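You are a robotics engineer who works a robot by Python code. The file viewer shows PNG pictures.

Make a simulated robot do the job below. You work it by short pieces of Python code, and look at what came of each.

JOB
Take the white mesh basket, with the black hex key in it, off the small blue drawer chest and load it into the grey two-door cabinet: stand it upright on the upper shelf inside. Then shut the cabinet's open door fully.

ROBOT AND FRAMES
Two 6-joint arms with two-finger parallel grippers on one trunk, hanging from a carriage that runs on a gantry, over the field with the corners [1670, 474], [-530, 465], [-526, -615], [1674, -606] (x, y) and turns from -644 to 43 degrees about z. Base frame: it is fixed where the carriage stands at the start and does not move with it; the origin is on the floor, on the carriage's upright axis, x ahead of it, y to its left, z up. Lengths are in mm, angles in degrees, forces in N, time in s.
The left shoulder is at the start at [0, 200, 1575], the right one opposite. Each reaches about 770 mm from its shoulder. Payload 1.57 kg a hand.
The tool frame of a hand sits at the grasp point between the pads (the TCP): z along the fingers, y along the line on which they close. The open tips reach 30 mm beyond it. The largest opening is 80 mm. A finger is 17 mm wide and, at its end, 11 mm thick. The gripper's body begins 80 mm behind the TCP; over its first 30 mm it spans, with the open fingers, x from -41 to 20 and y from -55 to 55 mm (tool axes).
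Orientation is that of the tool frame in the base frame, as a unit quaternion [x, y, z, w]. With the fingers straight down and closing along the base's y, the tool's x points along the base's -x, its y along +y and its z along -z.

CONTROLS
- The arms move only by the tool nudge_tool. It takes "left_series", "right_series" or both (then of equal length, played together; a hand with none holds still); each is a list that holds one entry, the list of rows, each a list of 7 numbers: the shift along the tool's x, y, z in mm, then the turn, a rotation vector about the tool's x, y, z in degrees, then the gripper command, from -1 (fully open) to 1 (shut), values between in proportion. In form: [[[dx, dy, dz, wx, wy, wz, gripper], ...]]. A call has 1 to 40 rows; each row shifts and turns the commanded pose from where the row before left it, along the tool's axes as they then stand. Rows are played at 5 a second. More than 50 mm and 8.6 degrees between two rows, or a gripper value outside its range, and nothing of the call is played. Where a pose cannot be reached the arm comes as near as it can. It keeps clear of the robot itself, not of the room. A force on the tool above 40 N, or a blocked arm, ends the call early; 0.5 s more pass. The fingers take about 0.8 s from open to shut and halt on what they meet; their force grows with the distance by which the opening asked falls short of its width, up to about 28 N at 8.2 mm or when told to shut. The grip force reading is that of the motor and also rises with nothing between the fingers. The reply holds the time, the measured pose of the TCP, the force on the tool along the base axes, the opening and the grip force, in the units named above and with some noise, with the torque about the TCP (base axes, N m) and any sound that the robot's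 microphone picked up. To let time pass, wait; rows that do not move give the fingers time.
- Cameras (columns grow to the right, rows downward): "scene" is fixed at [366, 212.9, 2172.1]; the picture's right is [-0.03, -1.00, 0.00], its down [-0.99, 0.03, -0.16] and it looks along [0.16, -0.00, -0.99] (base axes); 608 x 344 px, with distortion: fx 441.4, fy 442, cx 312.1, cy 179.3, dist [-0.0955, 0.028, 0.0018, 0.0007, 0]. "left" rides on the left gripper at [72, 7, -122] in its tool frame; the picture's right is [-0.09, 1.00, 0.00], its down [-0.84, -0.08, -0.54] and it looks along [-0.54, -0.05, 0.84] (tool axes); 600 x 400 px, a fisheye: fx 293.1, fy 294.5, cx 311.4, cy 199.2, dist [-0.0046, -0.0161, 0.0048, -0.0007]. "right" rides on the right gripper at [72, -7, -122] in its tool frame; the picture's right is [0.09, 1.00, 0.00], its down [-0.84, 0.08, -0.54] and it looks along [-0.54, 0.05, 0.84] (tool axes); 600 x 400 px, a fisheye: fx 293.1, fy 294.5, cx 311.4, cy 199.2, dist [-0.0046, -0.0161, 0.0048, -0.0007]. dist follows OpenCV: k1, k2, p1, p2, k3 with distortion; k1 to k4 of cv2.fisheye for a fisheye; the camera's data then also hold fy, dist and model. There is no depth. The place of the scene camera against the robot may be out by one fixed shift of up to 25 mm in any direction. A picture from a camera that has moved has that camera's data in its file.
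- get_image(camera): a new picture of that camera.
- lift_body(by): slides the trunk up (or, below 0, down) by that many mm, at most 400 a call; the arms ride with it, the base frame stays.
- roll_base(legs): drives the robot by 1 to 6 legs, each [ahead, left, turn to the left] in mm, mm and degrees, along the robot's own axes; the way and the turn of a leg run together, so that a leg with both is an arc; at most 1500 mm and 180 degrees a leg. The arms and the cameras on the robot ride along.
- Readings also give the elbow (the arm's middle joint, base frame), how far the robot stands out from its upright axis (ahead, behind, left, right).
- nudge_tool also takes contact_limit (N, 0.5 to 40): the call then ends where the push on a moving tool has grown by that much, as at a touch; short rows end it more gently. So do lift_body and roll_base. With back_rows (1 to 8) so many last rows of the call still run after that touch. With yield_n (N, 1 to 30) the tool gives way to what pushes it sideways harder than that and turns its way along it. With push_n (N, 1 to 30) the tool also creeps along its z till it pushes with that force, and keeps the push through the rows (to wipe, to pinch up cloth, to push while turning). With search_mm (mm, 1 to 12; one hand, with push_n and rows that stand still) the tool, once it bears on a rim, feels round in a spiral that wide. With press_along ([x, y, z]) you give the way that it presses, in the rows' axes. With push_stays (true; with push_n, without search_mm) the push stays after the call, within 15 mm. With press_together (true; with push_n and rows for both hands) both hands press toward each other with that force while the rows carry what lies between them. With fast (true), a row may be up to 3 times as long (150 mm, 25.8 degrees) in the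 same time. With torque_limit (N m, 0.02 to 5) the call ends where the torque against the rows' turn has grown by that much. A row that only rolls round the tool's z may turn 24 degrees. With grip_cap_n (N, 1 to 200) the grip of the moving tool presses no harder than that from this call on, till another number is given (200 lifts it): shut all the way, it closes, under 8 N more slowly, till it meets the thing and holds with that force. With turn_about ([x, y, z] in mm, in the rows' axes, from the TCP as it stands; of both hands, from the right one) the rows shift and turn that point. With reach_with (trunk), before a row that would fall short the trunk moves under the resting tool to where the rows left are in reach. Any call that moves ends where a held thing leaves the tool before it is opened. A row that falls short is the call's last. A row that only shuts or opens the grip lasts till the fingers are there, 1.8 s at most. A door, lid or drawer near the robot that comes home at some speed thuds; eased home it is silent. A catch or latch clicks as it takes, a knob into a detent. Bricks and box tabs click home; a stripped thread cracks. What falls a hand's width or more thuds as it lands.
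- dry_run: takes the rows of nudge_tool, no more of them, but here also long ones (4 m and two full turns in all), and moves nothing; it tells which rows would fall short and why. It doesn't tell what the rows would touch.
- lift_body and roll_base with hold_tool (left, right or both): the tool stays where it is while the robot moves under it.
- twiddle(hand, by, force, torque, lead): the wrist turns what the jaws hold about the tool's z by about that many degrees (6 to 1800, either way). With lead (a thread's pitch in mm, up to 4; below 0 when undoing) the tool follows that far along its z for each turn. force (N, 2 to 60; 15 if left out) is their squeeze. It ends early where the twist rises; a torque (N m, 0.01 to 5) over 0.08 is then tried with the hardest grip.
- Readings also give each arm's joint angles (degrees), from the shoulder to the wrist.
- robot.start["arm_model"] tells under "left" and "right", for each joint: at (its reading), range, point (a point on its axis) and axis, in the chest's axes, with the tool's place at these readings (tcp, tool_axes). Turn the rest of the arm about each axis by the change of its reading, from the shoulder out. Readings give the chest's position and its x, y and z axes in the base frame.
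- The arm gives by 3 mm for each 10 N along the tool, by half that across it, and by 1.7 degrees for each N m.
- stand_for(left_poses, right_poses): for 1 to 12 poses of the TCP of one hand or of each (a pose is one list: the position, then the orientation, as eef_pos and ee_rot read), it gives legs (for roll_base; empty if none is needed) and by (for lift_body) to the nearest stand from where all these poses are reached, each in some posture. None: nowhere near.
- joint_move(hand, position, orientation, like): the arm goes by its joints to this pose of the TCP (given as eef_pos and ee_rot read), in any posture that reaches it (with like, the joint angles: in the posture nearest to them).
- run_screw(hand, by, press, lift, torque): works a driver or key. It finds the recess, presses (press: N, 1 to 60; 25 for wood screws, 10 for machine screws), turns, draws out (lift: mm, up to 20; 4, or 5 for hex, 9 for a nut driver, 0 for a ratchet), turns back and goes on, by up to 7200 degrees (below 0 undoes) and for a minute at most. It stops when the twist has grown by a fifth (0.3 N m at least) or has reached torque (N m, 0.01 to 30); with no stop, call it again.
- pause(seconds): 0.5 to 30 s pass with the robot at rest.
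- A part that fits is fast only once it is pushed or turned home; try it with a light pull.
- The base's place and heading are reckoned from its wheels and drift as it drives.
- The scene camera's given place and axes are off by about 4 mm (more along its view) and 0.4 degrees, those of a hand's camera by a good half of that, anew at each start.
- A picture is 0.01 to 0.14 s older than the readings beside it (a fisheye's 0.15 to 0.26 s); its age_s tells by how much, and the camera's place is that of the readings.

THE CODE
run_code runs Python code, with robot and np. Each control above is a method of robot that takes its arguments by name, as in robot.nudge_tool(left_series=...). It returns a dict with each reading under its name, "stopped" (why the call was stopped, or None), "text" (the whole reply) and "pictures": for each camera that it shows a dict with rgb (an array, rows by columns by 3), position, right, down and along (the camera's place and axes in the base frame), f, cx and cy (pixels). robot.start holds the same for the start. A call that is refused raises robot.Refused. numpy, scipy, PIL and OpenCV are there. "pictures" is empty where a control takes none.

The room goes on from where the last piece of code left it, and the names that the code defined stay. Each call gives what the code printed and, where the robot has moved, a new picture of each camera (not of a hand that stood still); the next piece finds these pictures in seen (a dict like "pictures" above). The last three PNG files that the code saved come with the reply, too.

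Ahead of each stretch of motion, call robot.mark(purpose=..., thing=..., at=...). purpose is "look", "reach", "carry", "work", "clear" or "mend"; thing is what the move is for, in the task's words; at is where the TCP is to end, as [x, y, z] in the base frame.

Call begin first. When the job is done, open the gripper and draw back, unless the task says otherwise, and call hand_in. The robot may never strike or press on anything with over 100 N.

Request:
begin()

```text
The code runs in /workdir/runs/start0.
clock: 0.0
left_eef_pos: [359.8, 286.7, 954.1]
left_ee_rot: [0.0, 1.0, 0.0, 0.0]
left_wrist_force: [-0.3, -0.2, -0.9]
left_torque: [0.04, 0.02, 0.01]
left_finger_gap: 80.0
left_grip_force: 0.1
left_joint angles: [13.5, 33.6, 0.0, 21.3, 0.0, -55.0, -13.5]
left_elbow: [189.9, 244.1, 1342.3]
right_eef_pos: [275.1, -17.4, 925.3]
right_ee_rot: [0.0, 1.0, 0.0, 0.0]
right_wrist_force: [0.5, -0.3, 0.0]
right_torque: [-0.02, -0.03, -0.01]
right_finger_gap: 80.2
right_grip_force: 0.0
right_joint angles: [-33.4, 24.4, 0.0, 30.6, 0.0, -55.0, 33.4]
right_elbow: [126.6, -114.8, 1313.6]
trunk travel left (down, up): [-574.0, 62.0]
robot x, y, heading: [-1.4, -0.8, -0.0]
stands out: [404.0, 94.0, 341.0, 287.0]
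chest position: [0.0, 1.2, 1574.8]
chest axes: [[1.0, 0.0, 0.0], [0.0, 1.0, 0.0], [0.0, 0.0, 1.0]]
at 0 s; pictures: scene, right, left
```

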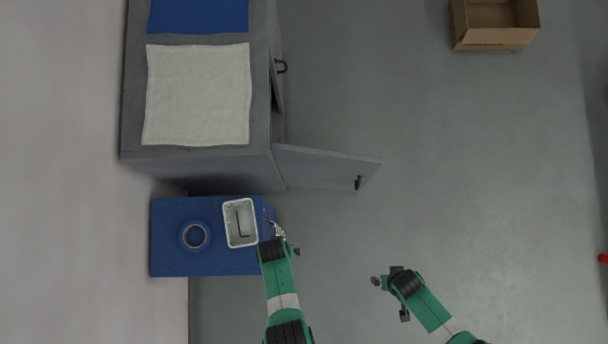

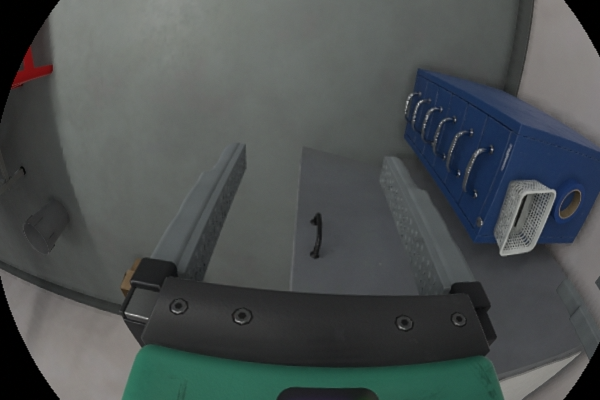

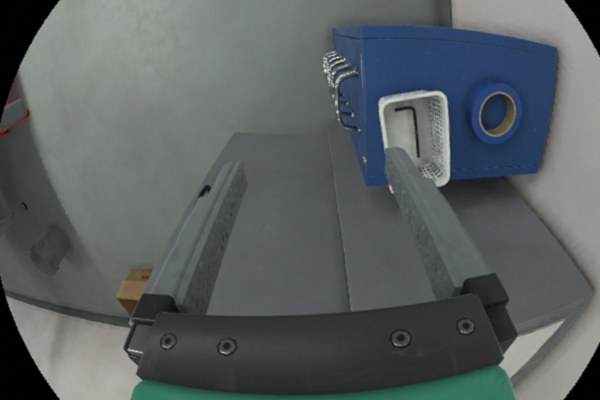

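```python
import json, cv2
from PIL import Image
s=robot.start
for k,v in s.items():
    if k not in('pictures','text'): print(k, v)
for c,p in s['pictures'].items():
    print(c,{k:(v if k!='rgb' else v.shape) for k,v in p.items()})
def up(p,name,box=None,sc=3):
    im=Image.fromarray(p['rgb'] if isinstance(p,dict) else p)
    if box: im=im.crop(box)
    im=im.resize((int(im.width*sc),int(im.height*sc)),Image.BICUBIC); im.save(name)
up(s['pictures']['scene'],'a.png',(100,0,420,344),4)
up(s['pictures']['left'],'b.png',None,2.5)
up(s['pictures']['right'],'c.png',None,2.5)
```

```text
stopped None
clock 0.0
left_eef_pos [359.8, 286.7, 954.1]
left_ee_rot [0.0, 1.0, 0.0, 0.0]
left_wrist_force [-0.3, -0.2, -0.9]
left_torque [0.04, 0.02, 0.01]
left_finger_gap 80.0
left_grip_force 0.1
left_joint angles [13.5, 33.6, 0.0, 21.3, 0.0, -55.0, -13.5]
left_elbow [189.9, 244.1, 1342.3]
right_eef_pos [275.1, -17.4, 925.3]
right_ee_rot [0.0, 1.0, 0.0, 0.0]
right_wrist_force [0.5, -0.3, 0.0]
right_torque [-0.02, -0.03, -0.01]
right_finger_gap 80.2
right_grip_force 0.0
right_joint angles [-33.4, 24.4, 0.0, 30.6, 0.0, -55.0, 33.4]
right_elbow [126.6, -114.8, 1313.6]
trunk travel left (down, up) [-574.0, 62.0]
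robot x, y, heading [-1.4, -0.8, -0.0]
stands out [404.0, 94.0, 341.0, 287.0]
chest position [0.0, 1.2, 1574.8]
chest axes [[1.0, 0.0, 0.0], [0.0, 1.0, 0.0], [0.0, 0.0, 1.0]]
arm_model {'left': {'at': [13.53, 33.65, 0.0, 21.33, 0.0, -55.0, -13.52], 'range': [[-107.0, 107.0], [-66.0, 124.0], [0.0, 0.0], [2.0, 147.0], [-164.0, 164.0], [-55.0, 115.0], [-172.0, 172.0]], 'point': [[0.0, 199.6, 95.2], [0.0, 199.6, 0.0], [49.0, 211.3, -75.6], [190.2, 245.3, -233.6], [231.5, 255.3, -304.2], [358.8, 285.9, -395.9], [358.7, 285.9, -465.9]], 'axis': [[0.0, 0.0, 1.0], [0.2339, -0.9723, 0.0], [0.0, 0.0, 0.0], [0.2339, -0.9723, 0.0], [-0.7962, -0.1915, 0.5739], [0.2339, -0.9723, -0.0001], [0.0004, 0.0, 1.0]], 'slides': [False, False, False, False, False, False, False], 'tcp': [358.7, 285.9, -620.9], 'tool_axes': [[-1.0, 0.0, 0.0004], [0.0, 1.0, 0.0], [-0.0004, 0.0, -1.0]]}, 'right': {'at': [-33.44, 24.37, 0.0, 30.64, 0.0, -55.0, 33.44], 'range': [[-107.0, 107.0], [-66.0, 124.0], [0.0, 0.0], [2.0, 147.0], [-164.0, 164.0], [-55.0, 115.0], [-172.0, 172.0]], 'point': [[0.0, -199.6, 95.2], [0.0, -199.6, 0.0], [31.3, -178.9, -82.8], [129.7, -113.9, -262.1], [165.1, -90.5, -332.6], [274.4, -18.3, -424.3], [274.4, -18.3, -494.3]], 'axis': [[0.0, 0.0, -1.0], [0.5511, -0.8344, 0.0], [0.0, 0.0, 0.0], [0.5511, -0.8344, 0.0], [0.6836, 0.4515, -0.5735], [0.5511, -0.8344, 0.0], [0.0001, 0.0, -1.0]], 'slides': [False, False, False, False, False, False, False], 'tcp': [274.4, -18.3, -649.3], 'tool_axes': [[-1.0, -0.0001, -0.0001], [-0.0001, 1.0, 0.0], [0.0001, 0.0, -1.0]]}}
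scene {'position': array([ 366. ,  212.9, 2172.1]), 'right': array([-0.0312, -0.9995,  0.    ]), 'down': array([-0.9873,  0.0308, -0.1556]), 'along': array([ 0.1555, -0.0048, -0.9878]), 'f': 441.4, 'cx': 312.1, 'cy': 179.3, 'fy': 442.0, 'dist': array([-0.0955,  0.028 ,  0.0018,  0.0007,  0.    ]), 'model': 'radial', 'age_s': 0.037, 'rgb': (344, 608, 3)}
right {'position': array([ 202.6,  -24. , 1046.8]), 'right': array([-9.190e-02,  9.957e-01, -7.000e-04]), 'down': array([0.8356, 0.0775, 0.5439]), 'along': array([ 0.5417,  0.0494, -0.8391]), 'f': 293.1, 'cx': 311.4, 'cy': 199.2, 'fy': 294.5, 'dist': array([-0.0046, -0.0161,  0.0048, -0.0007]), 'model': 'fisheye', 'age_s': 0.2, 'rgb': (400, 600, 3)}
left {'position': array([ 287. ,  292.5, 1075.9]), 'right': array([ 9.140e-02,  9.959e-01, -8.000e-04]), 'down': array([ 0.8369, -0.0764,  0.542 ]), 'along': array([ 0.5397, -0.0502, -0.8404]), 'f': 293.1, 'cx': 311.4, 'cy': 199.2, 'fy': 294.5, 'dist': array([-0.0046, -0.0161,  0.0048, -0.0007]), 'model': 'fisheye', 'age_s': 0.204, 'rgb': (400, 600, 3)}
at 0 s; pictures: a.png, b.png, c.png
```

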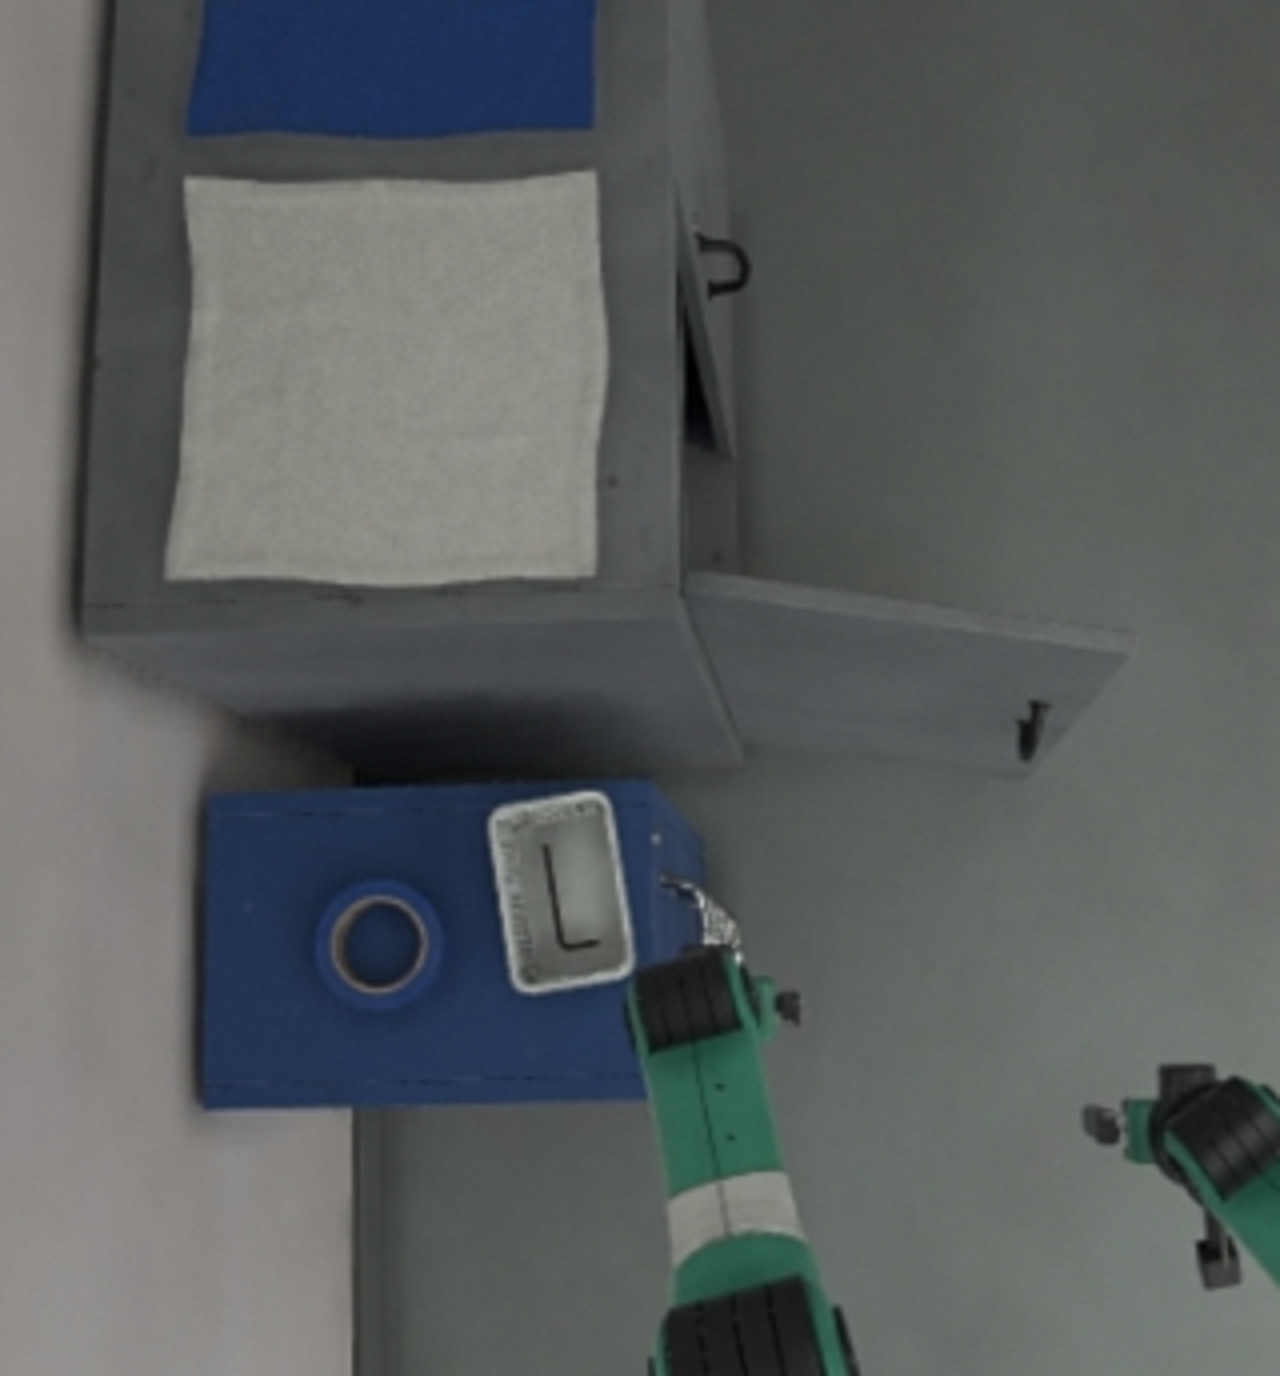

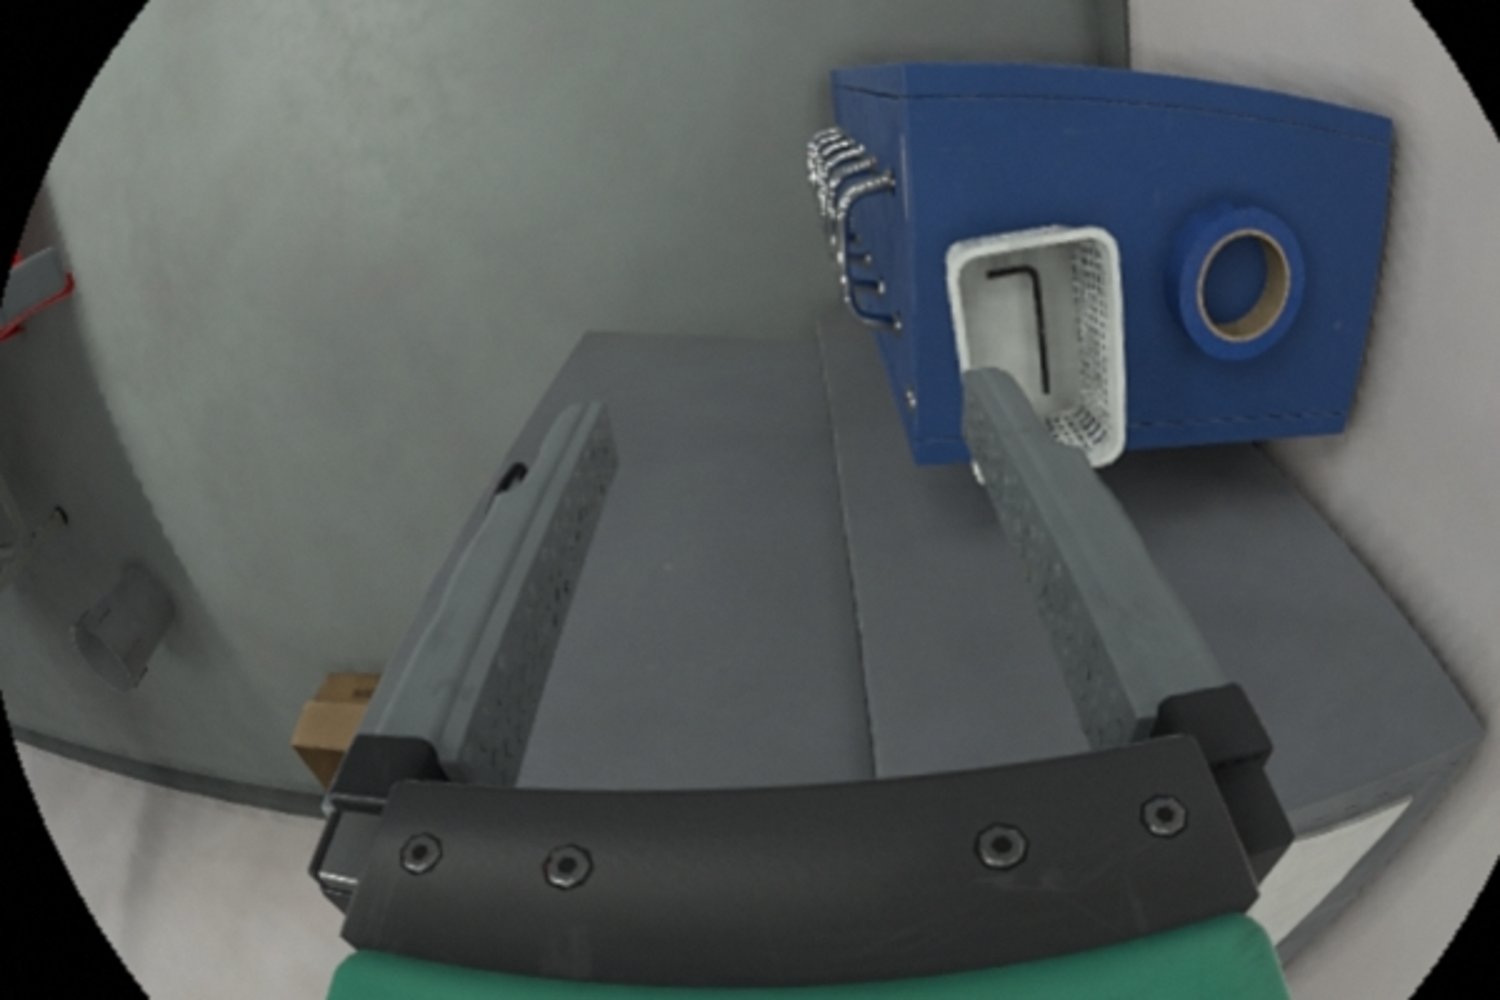

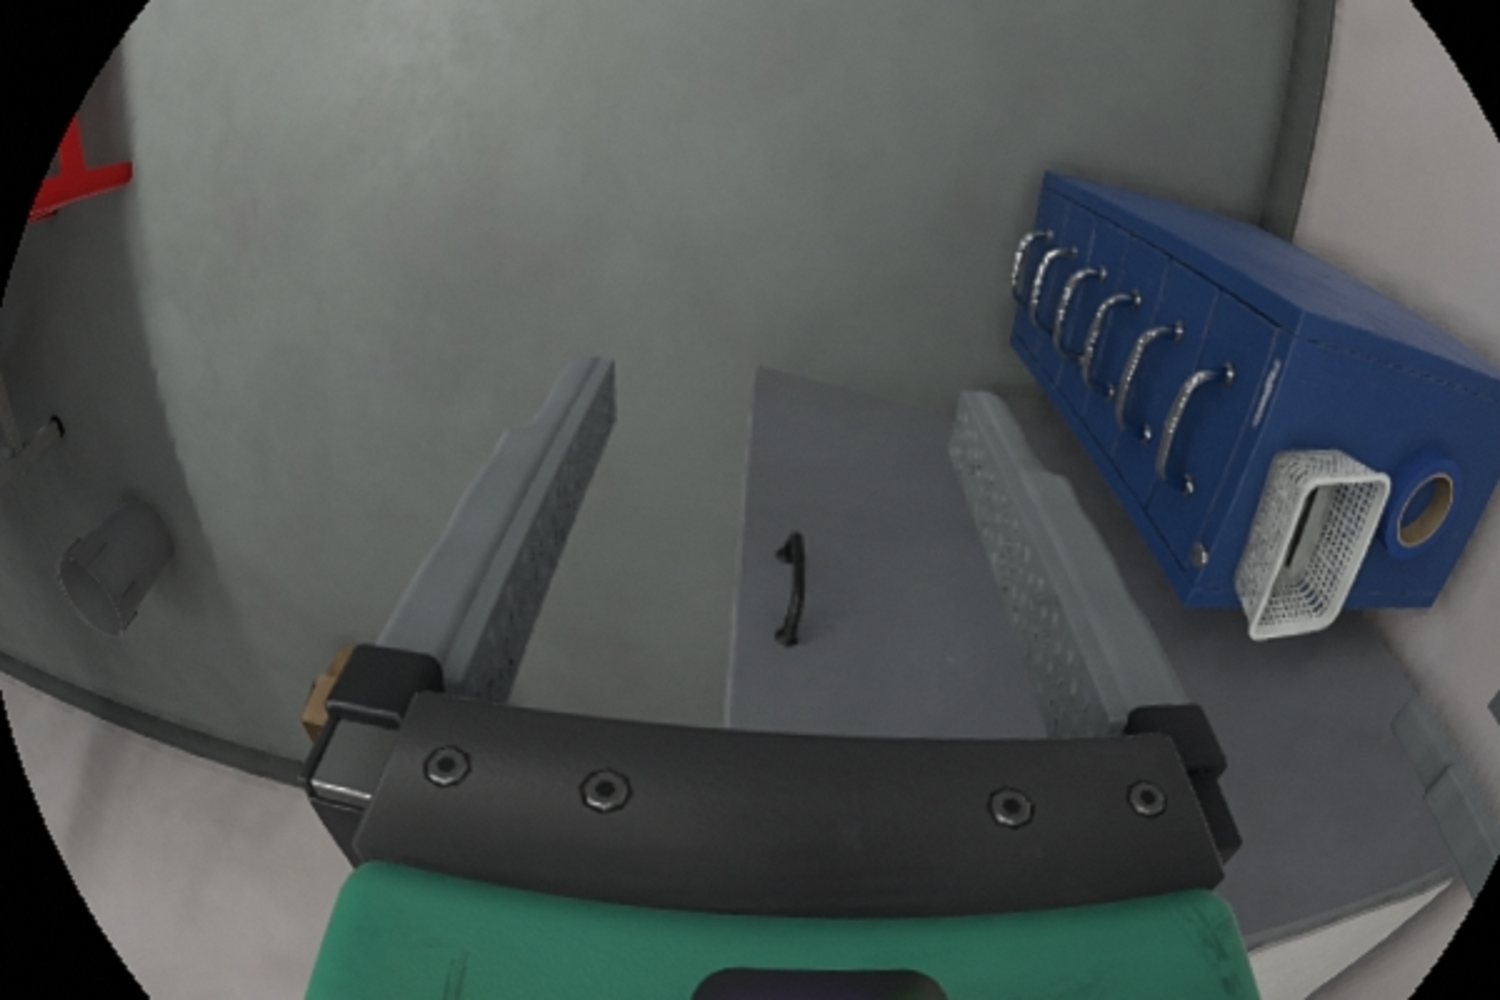

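```python
from scipy.spatial.transform import Rotation as Rot, Slerp
from scipy.optimize import least_squares
np.set_printoptions(precision=1,suppress=True,linewidth=150)
def Kof(p): return np.array([[p['f'],0,p['cx']],[0,p['fy'],p['cy']],[0,0,1.]])
def Rof(p): return np.stack([p['right'],p['down'],p['along']],1).astype(float)
def ray(p,u,v):
    pt=np.array([[[u,v]]],float)
    if p['model']=='fisheye':
        x=(u-p['cx'])/p['f']; y=(v-p['cy'])/p['fy']; td=np.hypot(x,y); k=p['dist']; t=td
        for _ in range(20):
            g=t*(1+k[0]*t**2+k[1]*t**4+k[2]*t**6+k[3]*t**8)-td
            t-=g/(1+3*k[0]*t**2+5*k[1]*t**4+7*k[2]*t**6+9*k[3]*t**8)
        d=np.array([np.sin(t)*x/max(td,1e-9),np.sin(t)*y/max(td,1e-9),np.cos(t)])
    else:
        n=cv2.undistortPoints(pt,Kof(p),np.array(p['dist'],float))[0,0]; d=np.array([n[0],n[1],1.])
    d=Rof(p)@d; return np.array(p['position'],float), d/np.linalg.norm(d)
def proj(p,P):
    P=np.atleast_2d(np.array(P,float)); c=(P-p['position'])@Rof(p); k=p['dist']
    if p['model']=='fisheye':
        r=np.hypot(c[:,0],c[:,1]); t=np.arctan2(r,c[:,2]); td=t*(1+k[0]*t**2+k[1]*t**4+k[2]*t**6+k[3]*t**8)
        return np.stack([p['cx']+p['f']*td*c[:,0]/r,p['cy']+p['fy']*td*c[:,1]/r],1)
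    return cv2.projectPoints(c.reshape(-1,1,3),np.zeros(3),np.zeros(3),Kof(p),np.array(k,float))[0][:,0]
def tri(*obs):
    A=np.zeros((3,3));b=np.zeros(3);rs=[]
    for p,u,v in obs:
        o,d=ray(p,u,v);M=np.eye(3)-np.outer(d,d);A+=M;b+=M@o;rs.append((o,M))
    X=np.linalg.solve(A,b); return X,np.array([np.linalg.norm(M@(X-o)) for o,M in rs])
def onp(p,u,v,val,ax=2):
    o,d=ray(p,u,v); return o+d*(val-o[ax])/d[ax]
def avg(cam,n=4):
    ps=[robot.get_image(camera=cam)['pictures'][cam] for _ in range(n)]
    q=dict(ps[-1]); q['rgb']=np.mean([p['rgb'].astype(float) for p in ps],0).round().astype(np.uint8); return q
S0,L0,R0=avg('scene'),avg('left'),avg('right')
def zoom(p,name,box,sc=6,gamma=1.0,pts=None,step=20):
    im=(p['rgb'] if isinstance(p,dict) else p)
    x0,y0,x1,y1=box
    im=im[y0:y1,x0:x1]
    im=(255*(im/255.)**gamma).astype(np.uint8)
    im=cv2.resize(im,None,fx=sc,fy=sc,interpolation=cv2.INTER_CUBIC)
    for x in range((x0//step+1)*step,x1,step):
        X=int((x-x0+.5)*sc); cv2.line(im,(X,0),(X,10),(255,255,0),1); cv2.putText(im,str(x),(X-12,22),0,.4,(255,255,0),1)
    for y in range((y0//step+1)*step,y1,step):
        Y=int((y-y0+.5)*sc); cv2.line(im,(0,Y),(10,Y),(255,255,0),1); cv2.putText(im,str(y),(12,Y+4),0,.4,(255,255,0),1)
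    if pts is not None:
        for u,v in pts: cv2.circle(im,(int((u-x0+.5)*sc),int((v-y0+.5)*sc)),2,(255,0,0),-1)
    Image.fromarray(im).save(name)
sA=lambda X,Y:(S0,100+X/4-.5,Y/4-.5)
lB=lambda X,Y:(L0,X/2.5-.5,Y/2.5-.5)
rC=lambda X,Y:(R0,X/2.5-.5,Y/2.5-.5)
print('chest front far top',tri(sA(652,781),lB(917,465),rC(1184,607)))
print('chest front near top',tri(lB(905,64),rC(1303,311)))
print('chest back far top',tri(sA(209,795),lB(1343,432),rC(1432,606)))
print('chest back near top',tri(sA(203,1110),lB(1392,120)))
print('tape',tri(sA(379,944),lB(1244,284),rC(1425,510)))
print('door bottom free',tri(sA(1028,777),lB(586,332),rC(757,366)))
print('cab top back near',tri(sA(84,635),lB(1484,735)))
print('cab bottom front near',tri(sA(742,765),lB(817,325)))
print('handle top',tri(sA(1038,706),rC(783,637)))
print('handle bot',tri(sA(1024,722),rC(784,553)))
print('basket near-wall corner',tri(sA(519,990),lB(1110,232),rC(1388,477)))
print('basket near-front corner',tri(sA(632,974),lB(952,246),rC(1305,480)))
print('basket far-wall corner',tri(sA(492,812),lB(1120,460),rC(1330,625)))
print('basket far-front corner',tri(sA(604,794),rC(1252,637)))
zoom(S0,'a.png',(200,180,300,270),10)
zoom(L0,'b.png',(350,70,480,210),8)
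zoom(R0,'c.png',(470,160,590,270),9)
```

```text
chest front far top (array([564.5, 375.8, 609.7]), array([8.6, 6.7, 2.1]))
chest front near top (array([282.3, 367.8, 615.7]), array([0.5, 0.5]))
chest back far top (array([563.5, 784.5, 605.9]), array([2.8, 3.6, 1.8]))
chest back near top (array([280.5, 792.1, 592.7]), array([1.3, 1.3]))
tape (array([424.7, 620.6, 627.5]), array([3.6, 5.2, 3.1]))
door bottom free (array([615.4, -17.9,  69.6]), array([10.9,  8. ,  5.1]))
cab top back near (array([651.4, 778.7, 895.6]), array([2.8, 2.8]))
cab bottom front near (array([643.4, 323.8,  70.7]), array([10.9, 10.9]))
handle top (array([622.7,  26.4, 600.8]), array([9.4, 9.4]))
handle bot (array([627.4,  27.6, 478.4]), array([8.9, 8.9]))
basket near-wall corner (array([381.8, 489.8, 661. ]), array([5. , 5.6, 2.3]))
basket near-front corner (array([392.6, 390.1, 661.7]), array([7.8, 7.6, 4.7]))
basket far-wall corner (array([535.3, 510.3, 668.7]), array([6.4, 6. , 0.4]))
basket far-front corner (array([547.3, 417.1, 667.3]), array([3.3, 3.3]))
at 0 s; pictures: a.png, b.png, c.png
```

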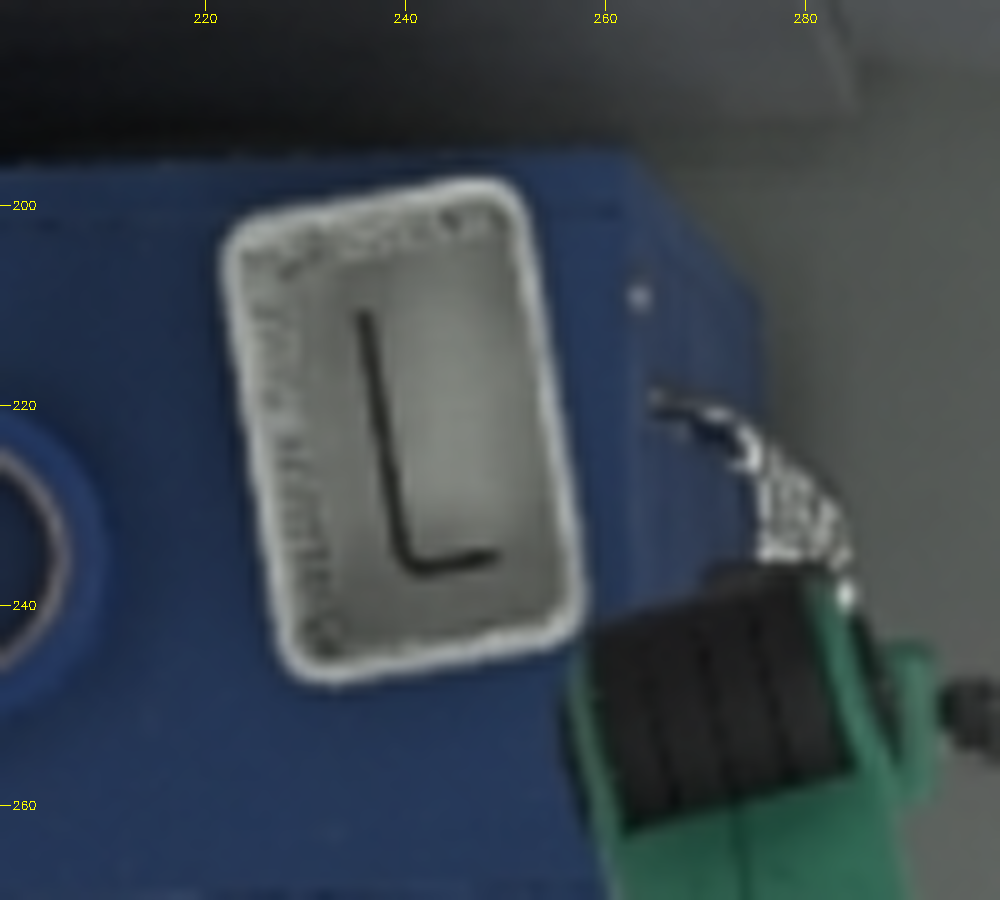

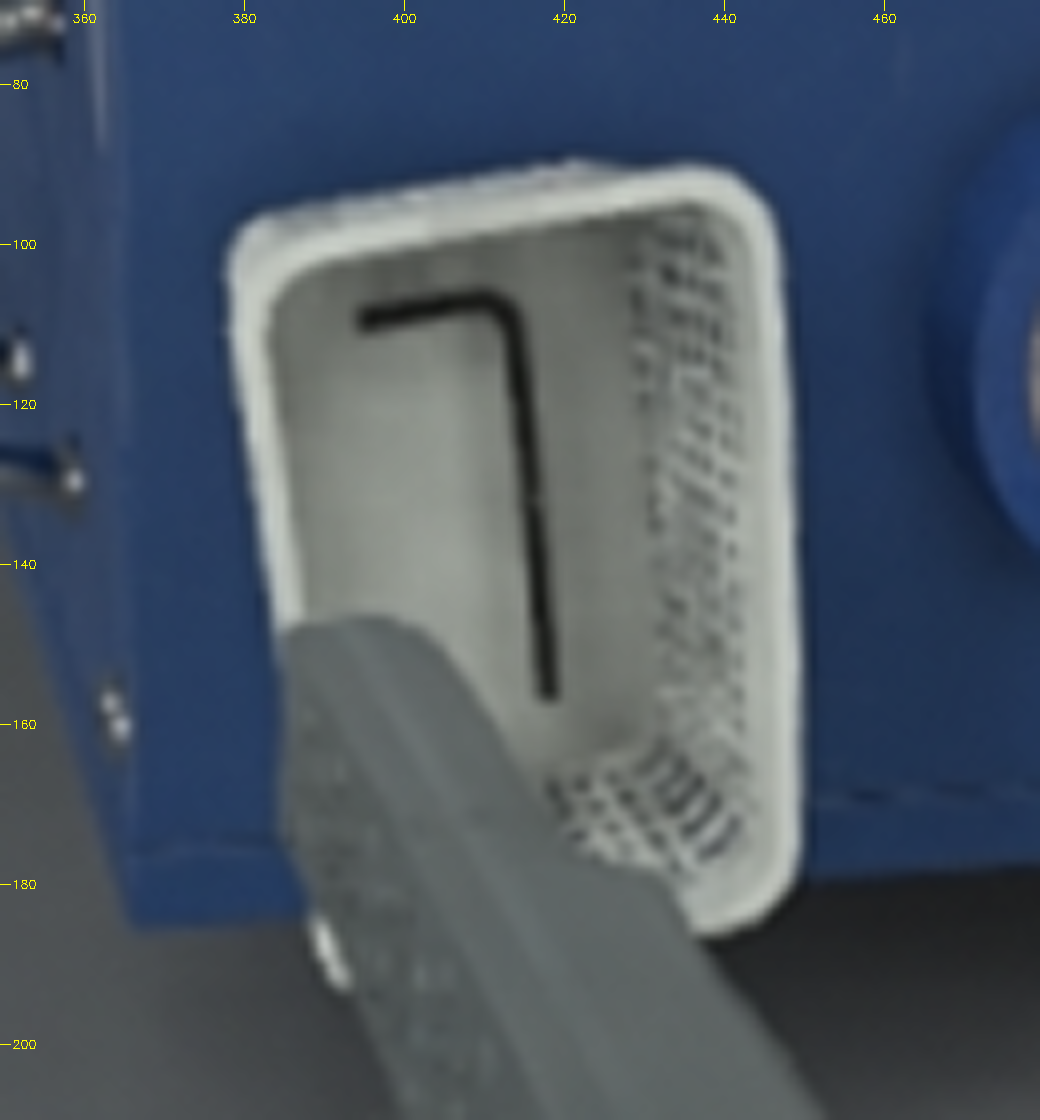

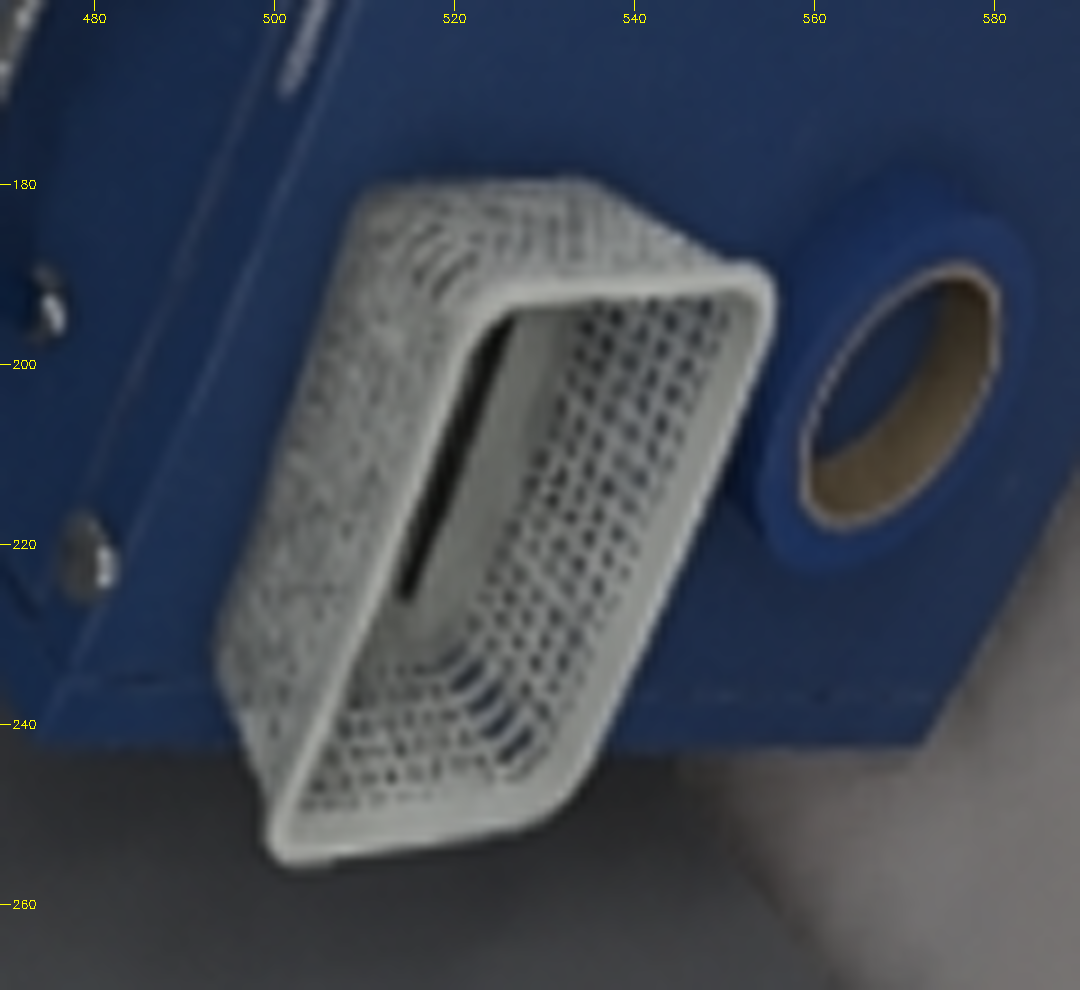

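```python
def rrect(cx,cy,z,yaw,L,W,r,n=12):
    pts=[]
    for sx,sy,a0 in[(1,1,0),(-1,1,90),(-1,-1,180),(1,-1,270)]:
        a=np.radians(a0+np.linspace(0,90,n)); pts.append(np.stack([sx*(L/2-r)+r*np.cos(a),sy*(W/2-r)+r*np.sin(a)],1))
    out=[]
    for i in range(4):
        out.append(pts[i]); out.append(np.linspace(pts[i][-1],pts[(i+1)%4][0],20)[1:-1])
    P=np.vstack(out); c,s_=np.cos(np.radians(yaw)),np.sin(np.radians(yaw))
    return np.stack([cx+c*P[:,0]-s_*P[:,1],cy+s_*P[:,0]+c*P[:,1],np.full(len(P),z)],1)
def polyd(poly,pts,closed=True):
    a=poly if closed else poly[:-1]; b=np.roll(poly,-1,0) if closed else poly[1:]; d=b-a; out=[]
    for q in pts:
        t=np.clip(((q-a)*d).sum(1)/((d*d).sum(1)+1e-12),0,1); e=q-(a+t[:,None]*d); n=np.hypot(*e.T); i=n.argmin()
        out.append(n[i]*np.sign(d[i,0]*e[i,1]-d[i,1]*e[i,0]))
    return np.array(out)
Z=lambda pts,x0,y0,sc:np.array(pts,float)/sc-.5+[x0,y0]
rimS=Z([(300,208),(400,191),(470,184),(512,197),(533,290),(553,420),(574,570),(568,630),(480,649),(380,668),(300,670),(268,580),(248,430),(230,290),(238,232)],200,180,10)
rimL=Z([(330,240),(450,220),(580,198),(690,183),(750,205),(775,330),(785,500),(790,700),(785,850),(750,912),(254,330),(264,450),(283,590),(272,265)],350,70,8)
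rimR=Z([(540,293),(640,284),(730,277),(765,300),(730,410),(670,570),(600,730),(545,810),(440,835),(330,848),(283,845),(330,700),(390,520),(450,355),(485,305)],470,160,9)
def res(x):
    P=rrect(*x[:7]); Sx=dict(S0); Sx['position']=S0['position']+np.array([x[7],x[8],0])
    return np.r_[polyd(proj(L0,P),rimL),polyd(proj(R0,P),rimR),polyd(proj(Sx,P),rimS)]
f=least_squares(res,[465,450,665,8,160,105,15,0,0]); print(f.x,np.abs(f.fun).max())
B0=f.x
print('key end',tri((L0,*Z([(547,700)],350,70,8)[0]),(R0,*Z([(405,600)],470,160,9)[0])))
print('chest ff',tri((L0,*Z([(130,932)],350,70,8)[0]),(R0,*Z([(32,748)],470,160,9)[0])))
print('chest bf',tri(lB(1343,432),(R0,*Z([(925,746)],470,160,9)[0])))
for q in [(345,230),(280,440),(218,640),(420,181),(560,178)]:
    P=onp(R0,*Z([q],470,160,9)[0],610); c,s_=np.cos(np.radians(B0[3])),np.sin(np.radians(B0[3])); d=P[:2]-B0[:2]
    print(P,c*d[0]+s_*d[1],-s_*d[0]+c*d[1])
zoom(S0,'a.png',(250,20,400,210),7,0.7)
zoom(S0,'b.png',(255,30,305,160),10,0.5)
```

```text
[461.3 440.2 675.1   8.3 156.8 102.6  15.4  -1.1 -16. ] 0.9105621866547046
key end (array([505.2, 460.4, 624.9]), array([0.8, 0.8]))
chest ff (array([560.7, 366.9, 618. ]), array([0.9, 0.9]))
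chest bf (array([556.5, 766.6, 618.4]), array([0.5, 0.5]))
[413.5 397.6 610. ] -53.475757772497786 -35.281715315847
[470.5 406.1 610. ] 4.106020958569361 -35.07019726210391
[530.1 417.4 610. ] 64.79644067588494 -32.41299416750633
[398.5 414.9 610. ] -65.85180054710649 -15.908733612209684
[391.6 461.9 610. ] -65.86059387293128 31.546556442372626
at 0 s; pictures: a.png, b.png
```

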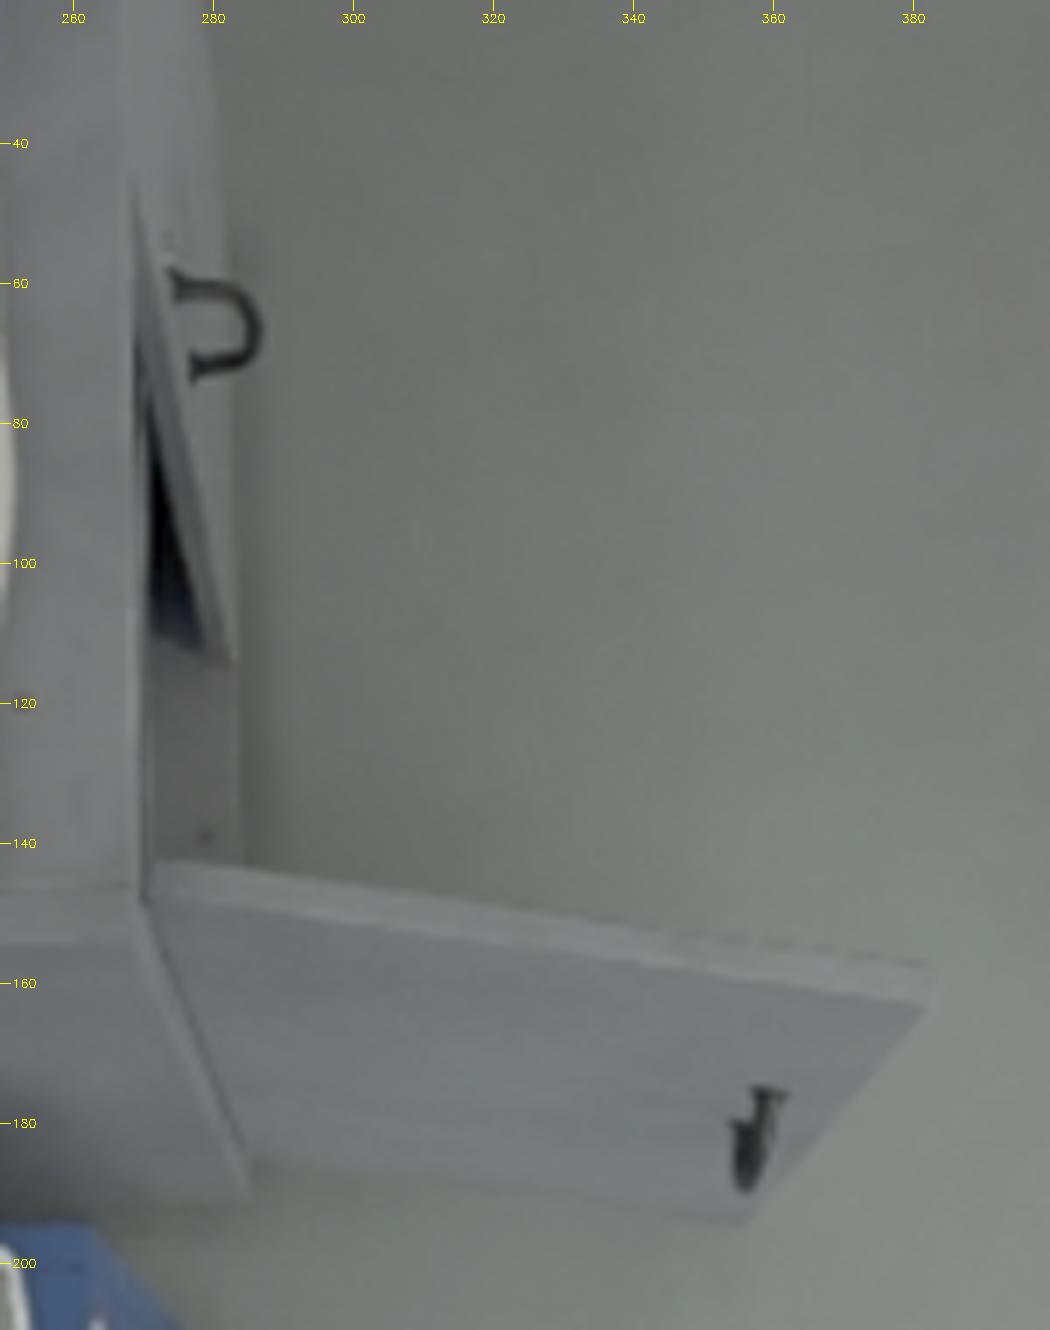

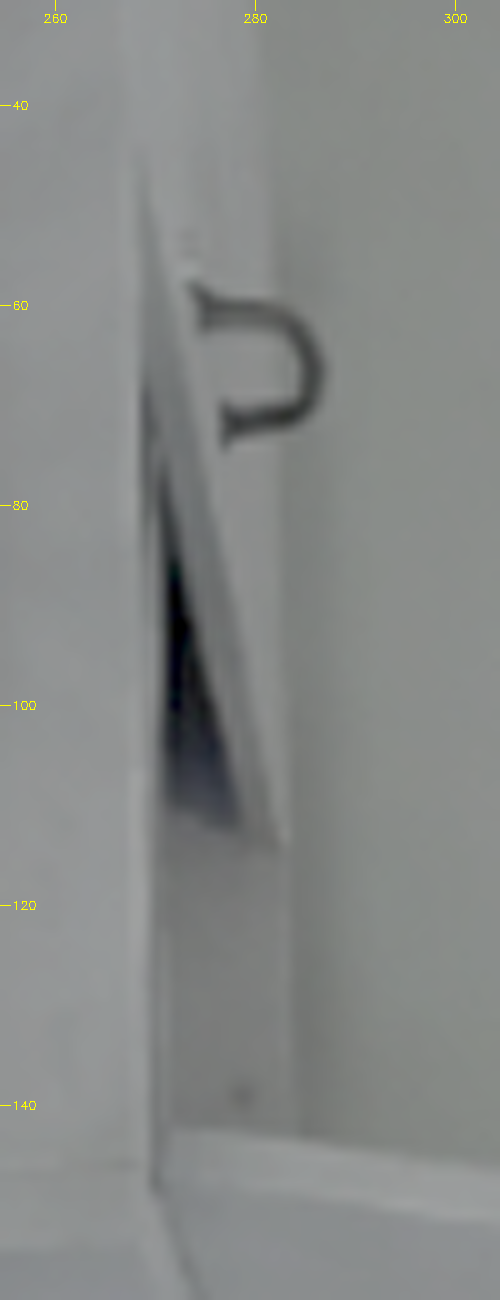

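```python
SH=np.array([-1.1,-16,0])
def fixS(p):
    q=dict(p); q['position']=np.array(p['position'])+SH; return q
S0c=fixS(S0)
sA=lambda X,Y:(S0c,100+X/4-.5,Y/4-.5)
sD=lambda X,Y:(S0c,*Z([(X,Y)],250,20,7)[0])
print('door bottom free',tri(sD(748,1226),lB(586,332),rC(757,366)))
print('cab top back near',tri(sA(84,635),lB(1484,735)))
print('cab bottom front near',tri(sD(254,1200),lB(817,325)))
print('handle top',tri(sD(770,1093),rC(783,637)))
print('handle bot',tri(sD(745,1124),rC(784,553)))
print('cloth corner',tri(sA(166,579),lB(1412,797),rC(1452,880)))
for zt in (880,900,920):
    print(zt,[onp(*q,zt) for q in [sD(137,943),sD(145,905),sD(152,860),sD(932,1005),sD(940,965),sD(132,175),sD(118,20)]])
print('closed door bottom',onp(*sD(236,665),60), onp(*sD(236,665),30))
for q in [(345,230),(280,440),(218,640),(420,181),(560,178)]:
    P=onp(R0,*Z([q],470,160,9)[0],619); c,s_=np.cos(np.radians(B0[3])),np.sin(np.radians(B0[3])); d=P[:2]-B0[:2]
    print(P,c*d[0]+s_*d[1],-s_*d[0]+c*d[1])
print('box',onp(S0c,453,50,0),onp(S0c,520,48,0),onp(S0c,467,28,250),onp(S0c,540,28,250))
AM=robot.start['arm_model']
def fk(h,q):
    m=AM[h]; T=np.eye(4); pts=[]
    for i in range(7):
        p=np.array(m['point'][i]); a=np.array(m['axis'][i]); pts.append(T[:3,:3]@p+T[:3,3])
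        if np.linalg.norm(a)<.5: continue
        R=Rot.from_rotvec(a/np.linalg.norm(a)*np.radians(q[i]-m['at'][i])).as_matrix()
        E=np.eye(4);E[:3,:3]=R;E[:3,3]=p-R@p;T=T@E
    return T[:3,:3]@np.array(m['tcp'])+T[:3,3], T[:3,:3]@np.array(m['tool_axes']).T, np.array(pts)
IDX=[0,1,3,4,5,6]
def ik(h,P,R,body,q0):
    bx,by,hd,cz=body; Rb=Rot.from_euler('z',hd,degrees=True).as_matrix(); o=np.array([bx,by,cz])
    Pl=Rb.T@(np.array(P)-o); Rl=Rb.T@R; rg=np.array(AM[h]['range'])[IDX]
    def r(x):
        q=np.zeros(7);q[IDX]=x;p,Rq,_=fk(h,q); return np.r_[p-Pl,200*Rot.from_matrix(Rl.T@Rq).as_rotvec()]
    f=least_squares(r,np.clip(np.array(q0)[IDX],rg[:,0]+.01,rg[:,1]-.01),bounds=(rg[:,0],rg[:,1]))
    q=np.zeros(7);q[IDX]=f.x; return q,np.linalg.norm(f.fun),fk(h,q)[2]@Rb.T+o
RD=np.diag([-1.,1,-1])
def ori(yaw,tilt,roll=0):
    return Rot.from_euler('z',yaw,degrees=True).as_matrix()@Rot.from_euler('x',roll,degrees=True).as_matrix()@Rot.from_euler('y',-tilt,degrees=True).as_matrix()@RD
q0=robot.start['left_joint angles']
for body in [(0,0,0,1250),(-100,0,0,1200),(-100,100,0,1200),(-150,100,0,1150),(0,0,0,1350)]:
    q,e,pts=ik('left',[465,392,655],ori(8.3,50),body,q0); print(body,q,round(e,1),pts[3],pts[5])
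for body in [(860,-300,0,1200),(860,-300,0,1100),(996,-250,43,1150)]:
    q,e,pts=ik('left',[860,470,655],ori(90,50),body,q0); print(body,q,round(e,1),pts[3],pts[5])
```

```text
door bottom free (array([612.3, -22.4,  74.1]), array([2.1, 2.7, 4.4]))
cab top back near (array([646. , 764. , 899.5]), array([1.8, 1.8]))
cab bottom front near (array([644.1, 314.2,  63.3]), array([1., 1.]))
handle top (array([619.4,  17.7, 607.8]), array([0.9, 0.9]))
handle bot (array([621.6,  19.1, 490.3]), array([0.7, 0.7]))
cloth corner (array([686.5, 701.3, 902.5]), array([1.5, 2.5, 1.3]))
880 [array([648.3, 317.1, 880. ]), array([664.8, 313.4, 880. ]), array([684.5, 310.1, 880. ]), array([610.8, -21.6, 880. ]), array([628.1, -26. , 880. ]), array([1001.8,  315. ,  880. ]), array([1078.7,  320.7,  880. ])]
900 [array([643.9, 315.2, 900. ]), array([660.1, 311.6, 900. ]), array([679.5, 308.3, 900. ]), array([607. , -18.2, 900. ]), array([624. , -22.6, 900. ]), array([992. , 313.2, 900. ]), array([1067.7,  318.8,  900. ])]
920 [array([639.5, 313.3, 920. ]), array([655.5, 309.8, 920. ]), array([674.6, 306.6, 920. ]), array([603.2, -14.8, 920. ]), array([619.9, -19.1, 920. ]), array([982.1, 311.4, 920. ]), array([1056.6,  316.9,  920. ])]
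closed door bottom [1027.7  320.1   60. ] [1037.1  321.9   30. ]
[409.2 388.9 619. ] -59.026603844536474 -43.251316173134725
[464.9 397.2 619. ] -2.6312628620489846 -43.0441563210484
[523.4 408.3 619. ] 56.808667438014204 -40.44170329021306
[394.4 405.9 619. ] -71.1476457378003 -24.27750304855578
[387.7 451.9 619. ] -71.15625788246103 22.199999436220565
box [1379.8 -584.8    0. ] [1388.4 -955.4    0. ] [1375.6 -574.4  250. ] [1374.6 -937.4  250. ]
(0, 0, 0, 1250) [  28.7   31.     0.    14.4   96.6  -14.1 -110.6] 20.2 [ 162.1  288.3 1007.7] [288.4 357.5 818.8]
(-100, 0, 0, 1200) [ 22.   40.8   0.   14.4  53.  -10.6 -61.4] 43.5 [107.  283.  992.6] [268.3 348.2 830.9]
(-100, 100, 0, 1200) [  9.6  38.9   0.   14.4  13.3  -4.  -14.1] 23.8 [113.2 335.8 985.3] [279.4 364.1 818. ]
(-150, 100, 0, 1150) [ 8.6 45.7  0.  14.4  1.3 -9.8 -1.5] 27.7 [ 87.3 335.5 962.3] [272.2 363.6 815.9]
(0, 0, 0, 1350) [  26.5   27.     0.    14.4  100.7   -9.3 -113.9] 98.6 [ 149.7  274.3 1095.3] [266.3 332.7 896.8]
(860, -300, 0, 1200) [90.  38.8  0.  14.4  0.  -3.7 -0. ] 22.3 [860.1 115.2 984.7] [860.  283.3 816.9]
(860, -300, 0, 1100) [ 90.   26.4   0.   61.    0.  -37.4   0. ] 0.0 [860.1  64.2 843.6] [860.  297.6 799.6]
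(996, -250, 43, 1150) [ 47.   33.3   0.   35.7  -0.  -19.    0.1] 0.0 [860.   90.1 915.2] [860.  297.6 799.6]
at 0 s; pictures: none, as the robot has not moved
```

```python
from scipy.interpolate import CubicSpline, PchipInterpolator
last=robot.start
def pose(h='left',r=None):
    r=r or last; return np.array(r[h+'_eef_pos'],float),Rot.from_quat(r[h+'_ee_rot']).as_matrix()
def body(r=None):
    r=r or last; c=r['chest position']; return (c[0],c[1],r['robot x, y, heading'][2],c[2])
def show(r,h='left'):
    global last; last=r
    print('stopped',r['stopped'],'| t',r['clock'])
    for k in ['eef_pos','ee_rot','wrist_force','torque','finger_gap','grip_force','joint angles','elbow']: print(' ',k,r.get(h+'_'+k))
    print('  base',r.get('robot x, y, heading'),'chest',r.get('chest position'),'right',r.get('right_eef_pos'))
    for l in r['text'].splitlines():
        if any(w in l.lower() for w in('sound','heard','click','thud','short','micro')): print('  !!',l)
def g_of(gap): return float(np.clip(1-gap/40,-1,1))
def rows_from(poses,gs,start):
    P,R=start; rows=[]
    for (Pn,Rn),g in zip(poses,gs):
        rows.append([*map(float,R.T@(Pn-P)),*map(float,np.degrees(Rot.from_matrix(R.T@Rn).as_rotvec())),float(g)]); P,R=Pn,Rn
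    return rows
def path(wps,start,n):
    Ps=np.array([start[0]]+[w[0] for w in wps],float); Rs=Rot.from_matrix([start[1]]+[w[1] for w in wps])
    d=[max(np.linalg.norm(Ps[i+1]-Ps[i]),3*np.degrees((Rs[i].inv()*Rs[i+1]).magnitude()),1e-3) for i in range(len(wps))]
    t=np.r_[0,np.cumsum(d)];t/=t[-1]
    v=np.minimum(1,np.minimum(np.arange(n)+.7,n-np.arange(n)-.4)/max(1,min(4,n/3))); u=np.clip(np.cumsum(v)/v.sum(),0,1)
    cs=PchipInterpolator(t,Ps); sl=Slerp(t,Rs)
    return [(cs(x),sl(x).as_matrix()) for x in u]
def check(poses,h='left',bd=None,q=None,every=3):
    q=last[h+'_joint angles'] if q is None else q; bd=bd or body()
    for i,(P,R) in enumerate(poses):
        q,e,pts=ik(h,P,R,bd,q)
        if i%every==0 or i==len(poses)-1 or e>1: print(i,P,q,'err %.1f'%e,'elb',pts[3],'wr',pts[5])
    return q
yawB=B0[3]; ex=np.array([np.cos(np.radians(yawB)),np.sin(np.radians(yawB)),0]); ey=np.array([-ex[1],ex[0],0])
G=np.array([B0[0],B0[1],658])+5*ex+48*ey; RG=ori(yawB,52,-7); print(G,RG[:,2],RG[:,1])
ps=path([(np.array([G[0],G[1],1115]),RG)],pose(),12); check(ps)
rows=rows_from(ps,np.linspace(-1,g_of(38),13)[1:],pose())
print(robot.dry_run(left_series=[rows])['text'])
```

```text
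[459.4 488.4 658. ] [ 0.8  0.  -0.6] [-0.1  1.  -0.1]
0 [361.9 291.  957.5] [ 14.2  33.6   0.   22.2   0.4 -55.  -14.2] err 2.0 elb [ 189.4  248.6 1341. ] wr [ 359.7  291.7 1181.1]
1 [367.  301.3 965.7] [ 16.   33.    0.   24.7   1.5 -55.  -16.1] err 7.3 elb [ 185.6  254.1 1339.1] wr [ 359.5  304.2 1185.3]
2 [375.1 317.7 978.8] [ 19.   31.1   0.   30.4   3.7 -55.  -19.3] err 14.3 elb [ 174.9  261.  1332.7] wr [ 355.1  323.2 1191. ]
3 [386.2 340.2 996.7] [ 23.   24.9   0.   43.9   7.2 -55.  -23.4] err 19.0 elb [ 145.5  262.4 1314.3] wr [ 336.3  343.2 1198.2]
4 [ 398.2  364.5 1016.1] [ 27.   20.7   0.   54.6  11.4 -55.  -27.5] err 17.3 elb [ 123.   263.5 1303.2] wr [ 317.9  363.  1210.9]
5 [ 410.2  388.8 1035.5] [ 31.1  19.7   0.   59.7  16.3 -55.  -31.7] err 12.5 elb [ 114.2  269.5 1300.8] wr [ 307.   385.6 1224.7]
6 [ 422.2  413.1 1054.9] [ 34.9  20.2   0.   62.1  21.9 -55.  -36. ] err 6.4 elb [ 111.6  278.7 1302.2] wr [ 299.   409.7 1237.6]
9 [ 452.8  475.  1104.3] [ 43.3  25.5   0.   57.   40.5 -49.5 -50.3] err 0.0 elb [ 116.9  311.  1315.9] wr [ 283.4  468.  1252.3]
11 [ 459.4  488.4 1115. ] [ 44.7  27.4   0.   53.9  45.8 -47.5 -54.6] err 0.0 elb [ 120.   319.6 1321.2] wr [ 281.5  479.6 1252.5]
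left hand would fall short: row 1, 2, 3, 4, 5, 6 (row 1: joint 5 at its end (1 is at the shoulder); short by 3.0 mm and 1.0 degrees; another posture of the arm reaches the last pose; with reach_with the robot looks for a place from which the rows are in reach)
at 0 s; pictures: scene
```

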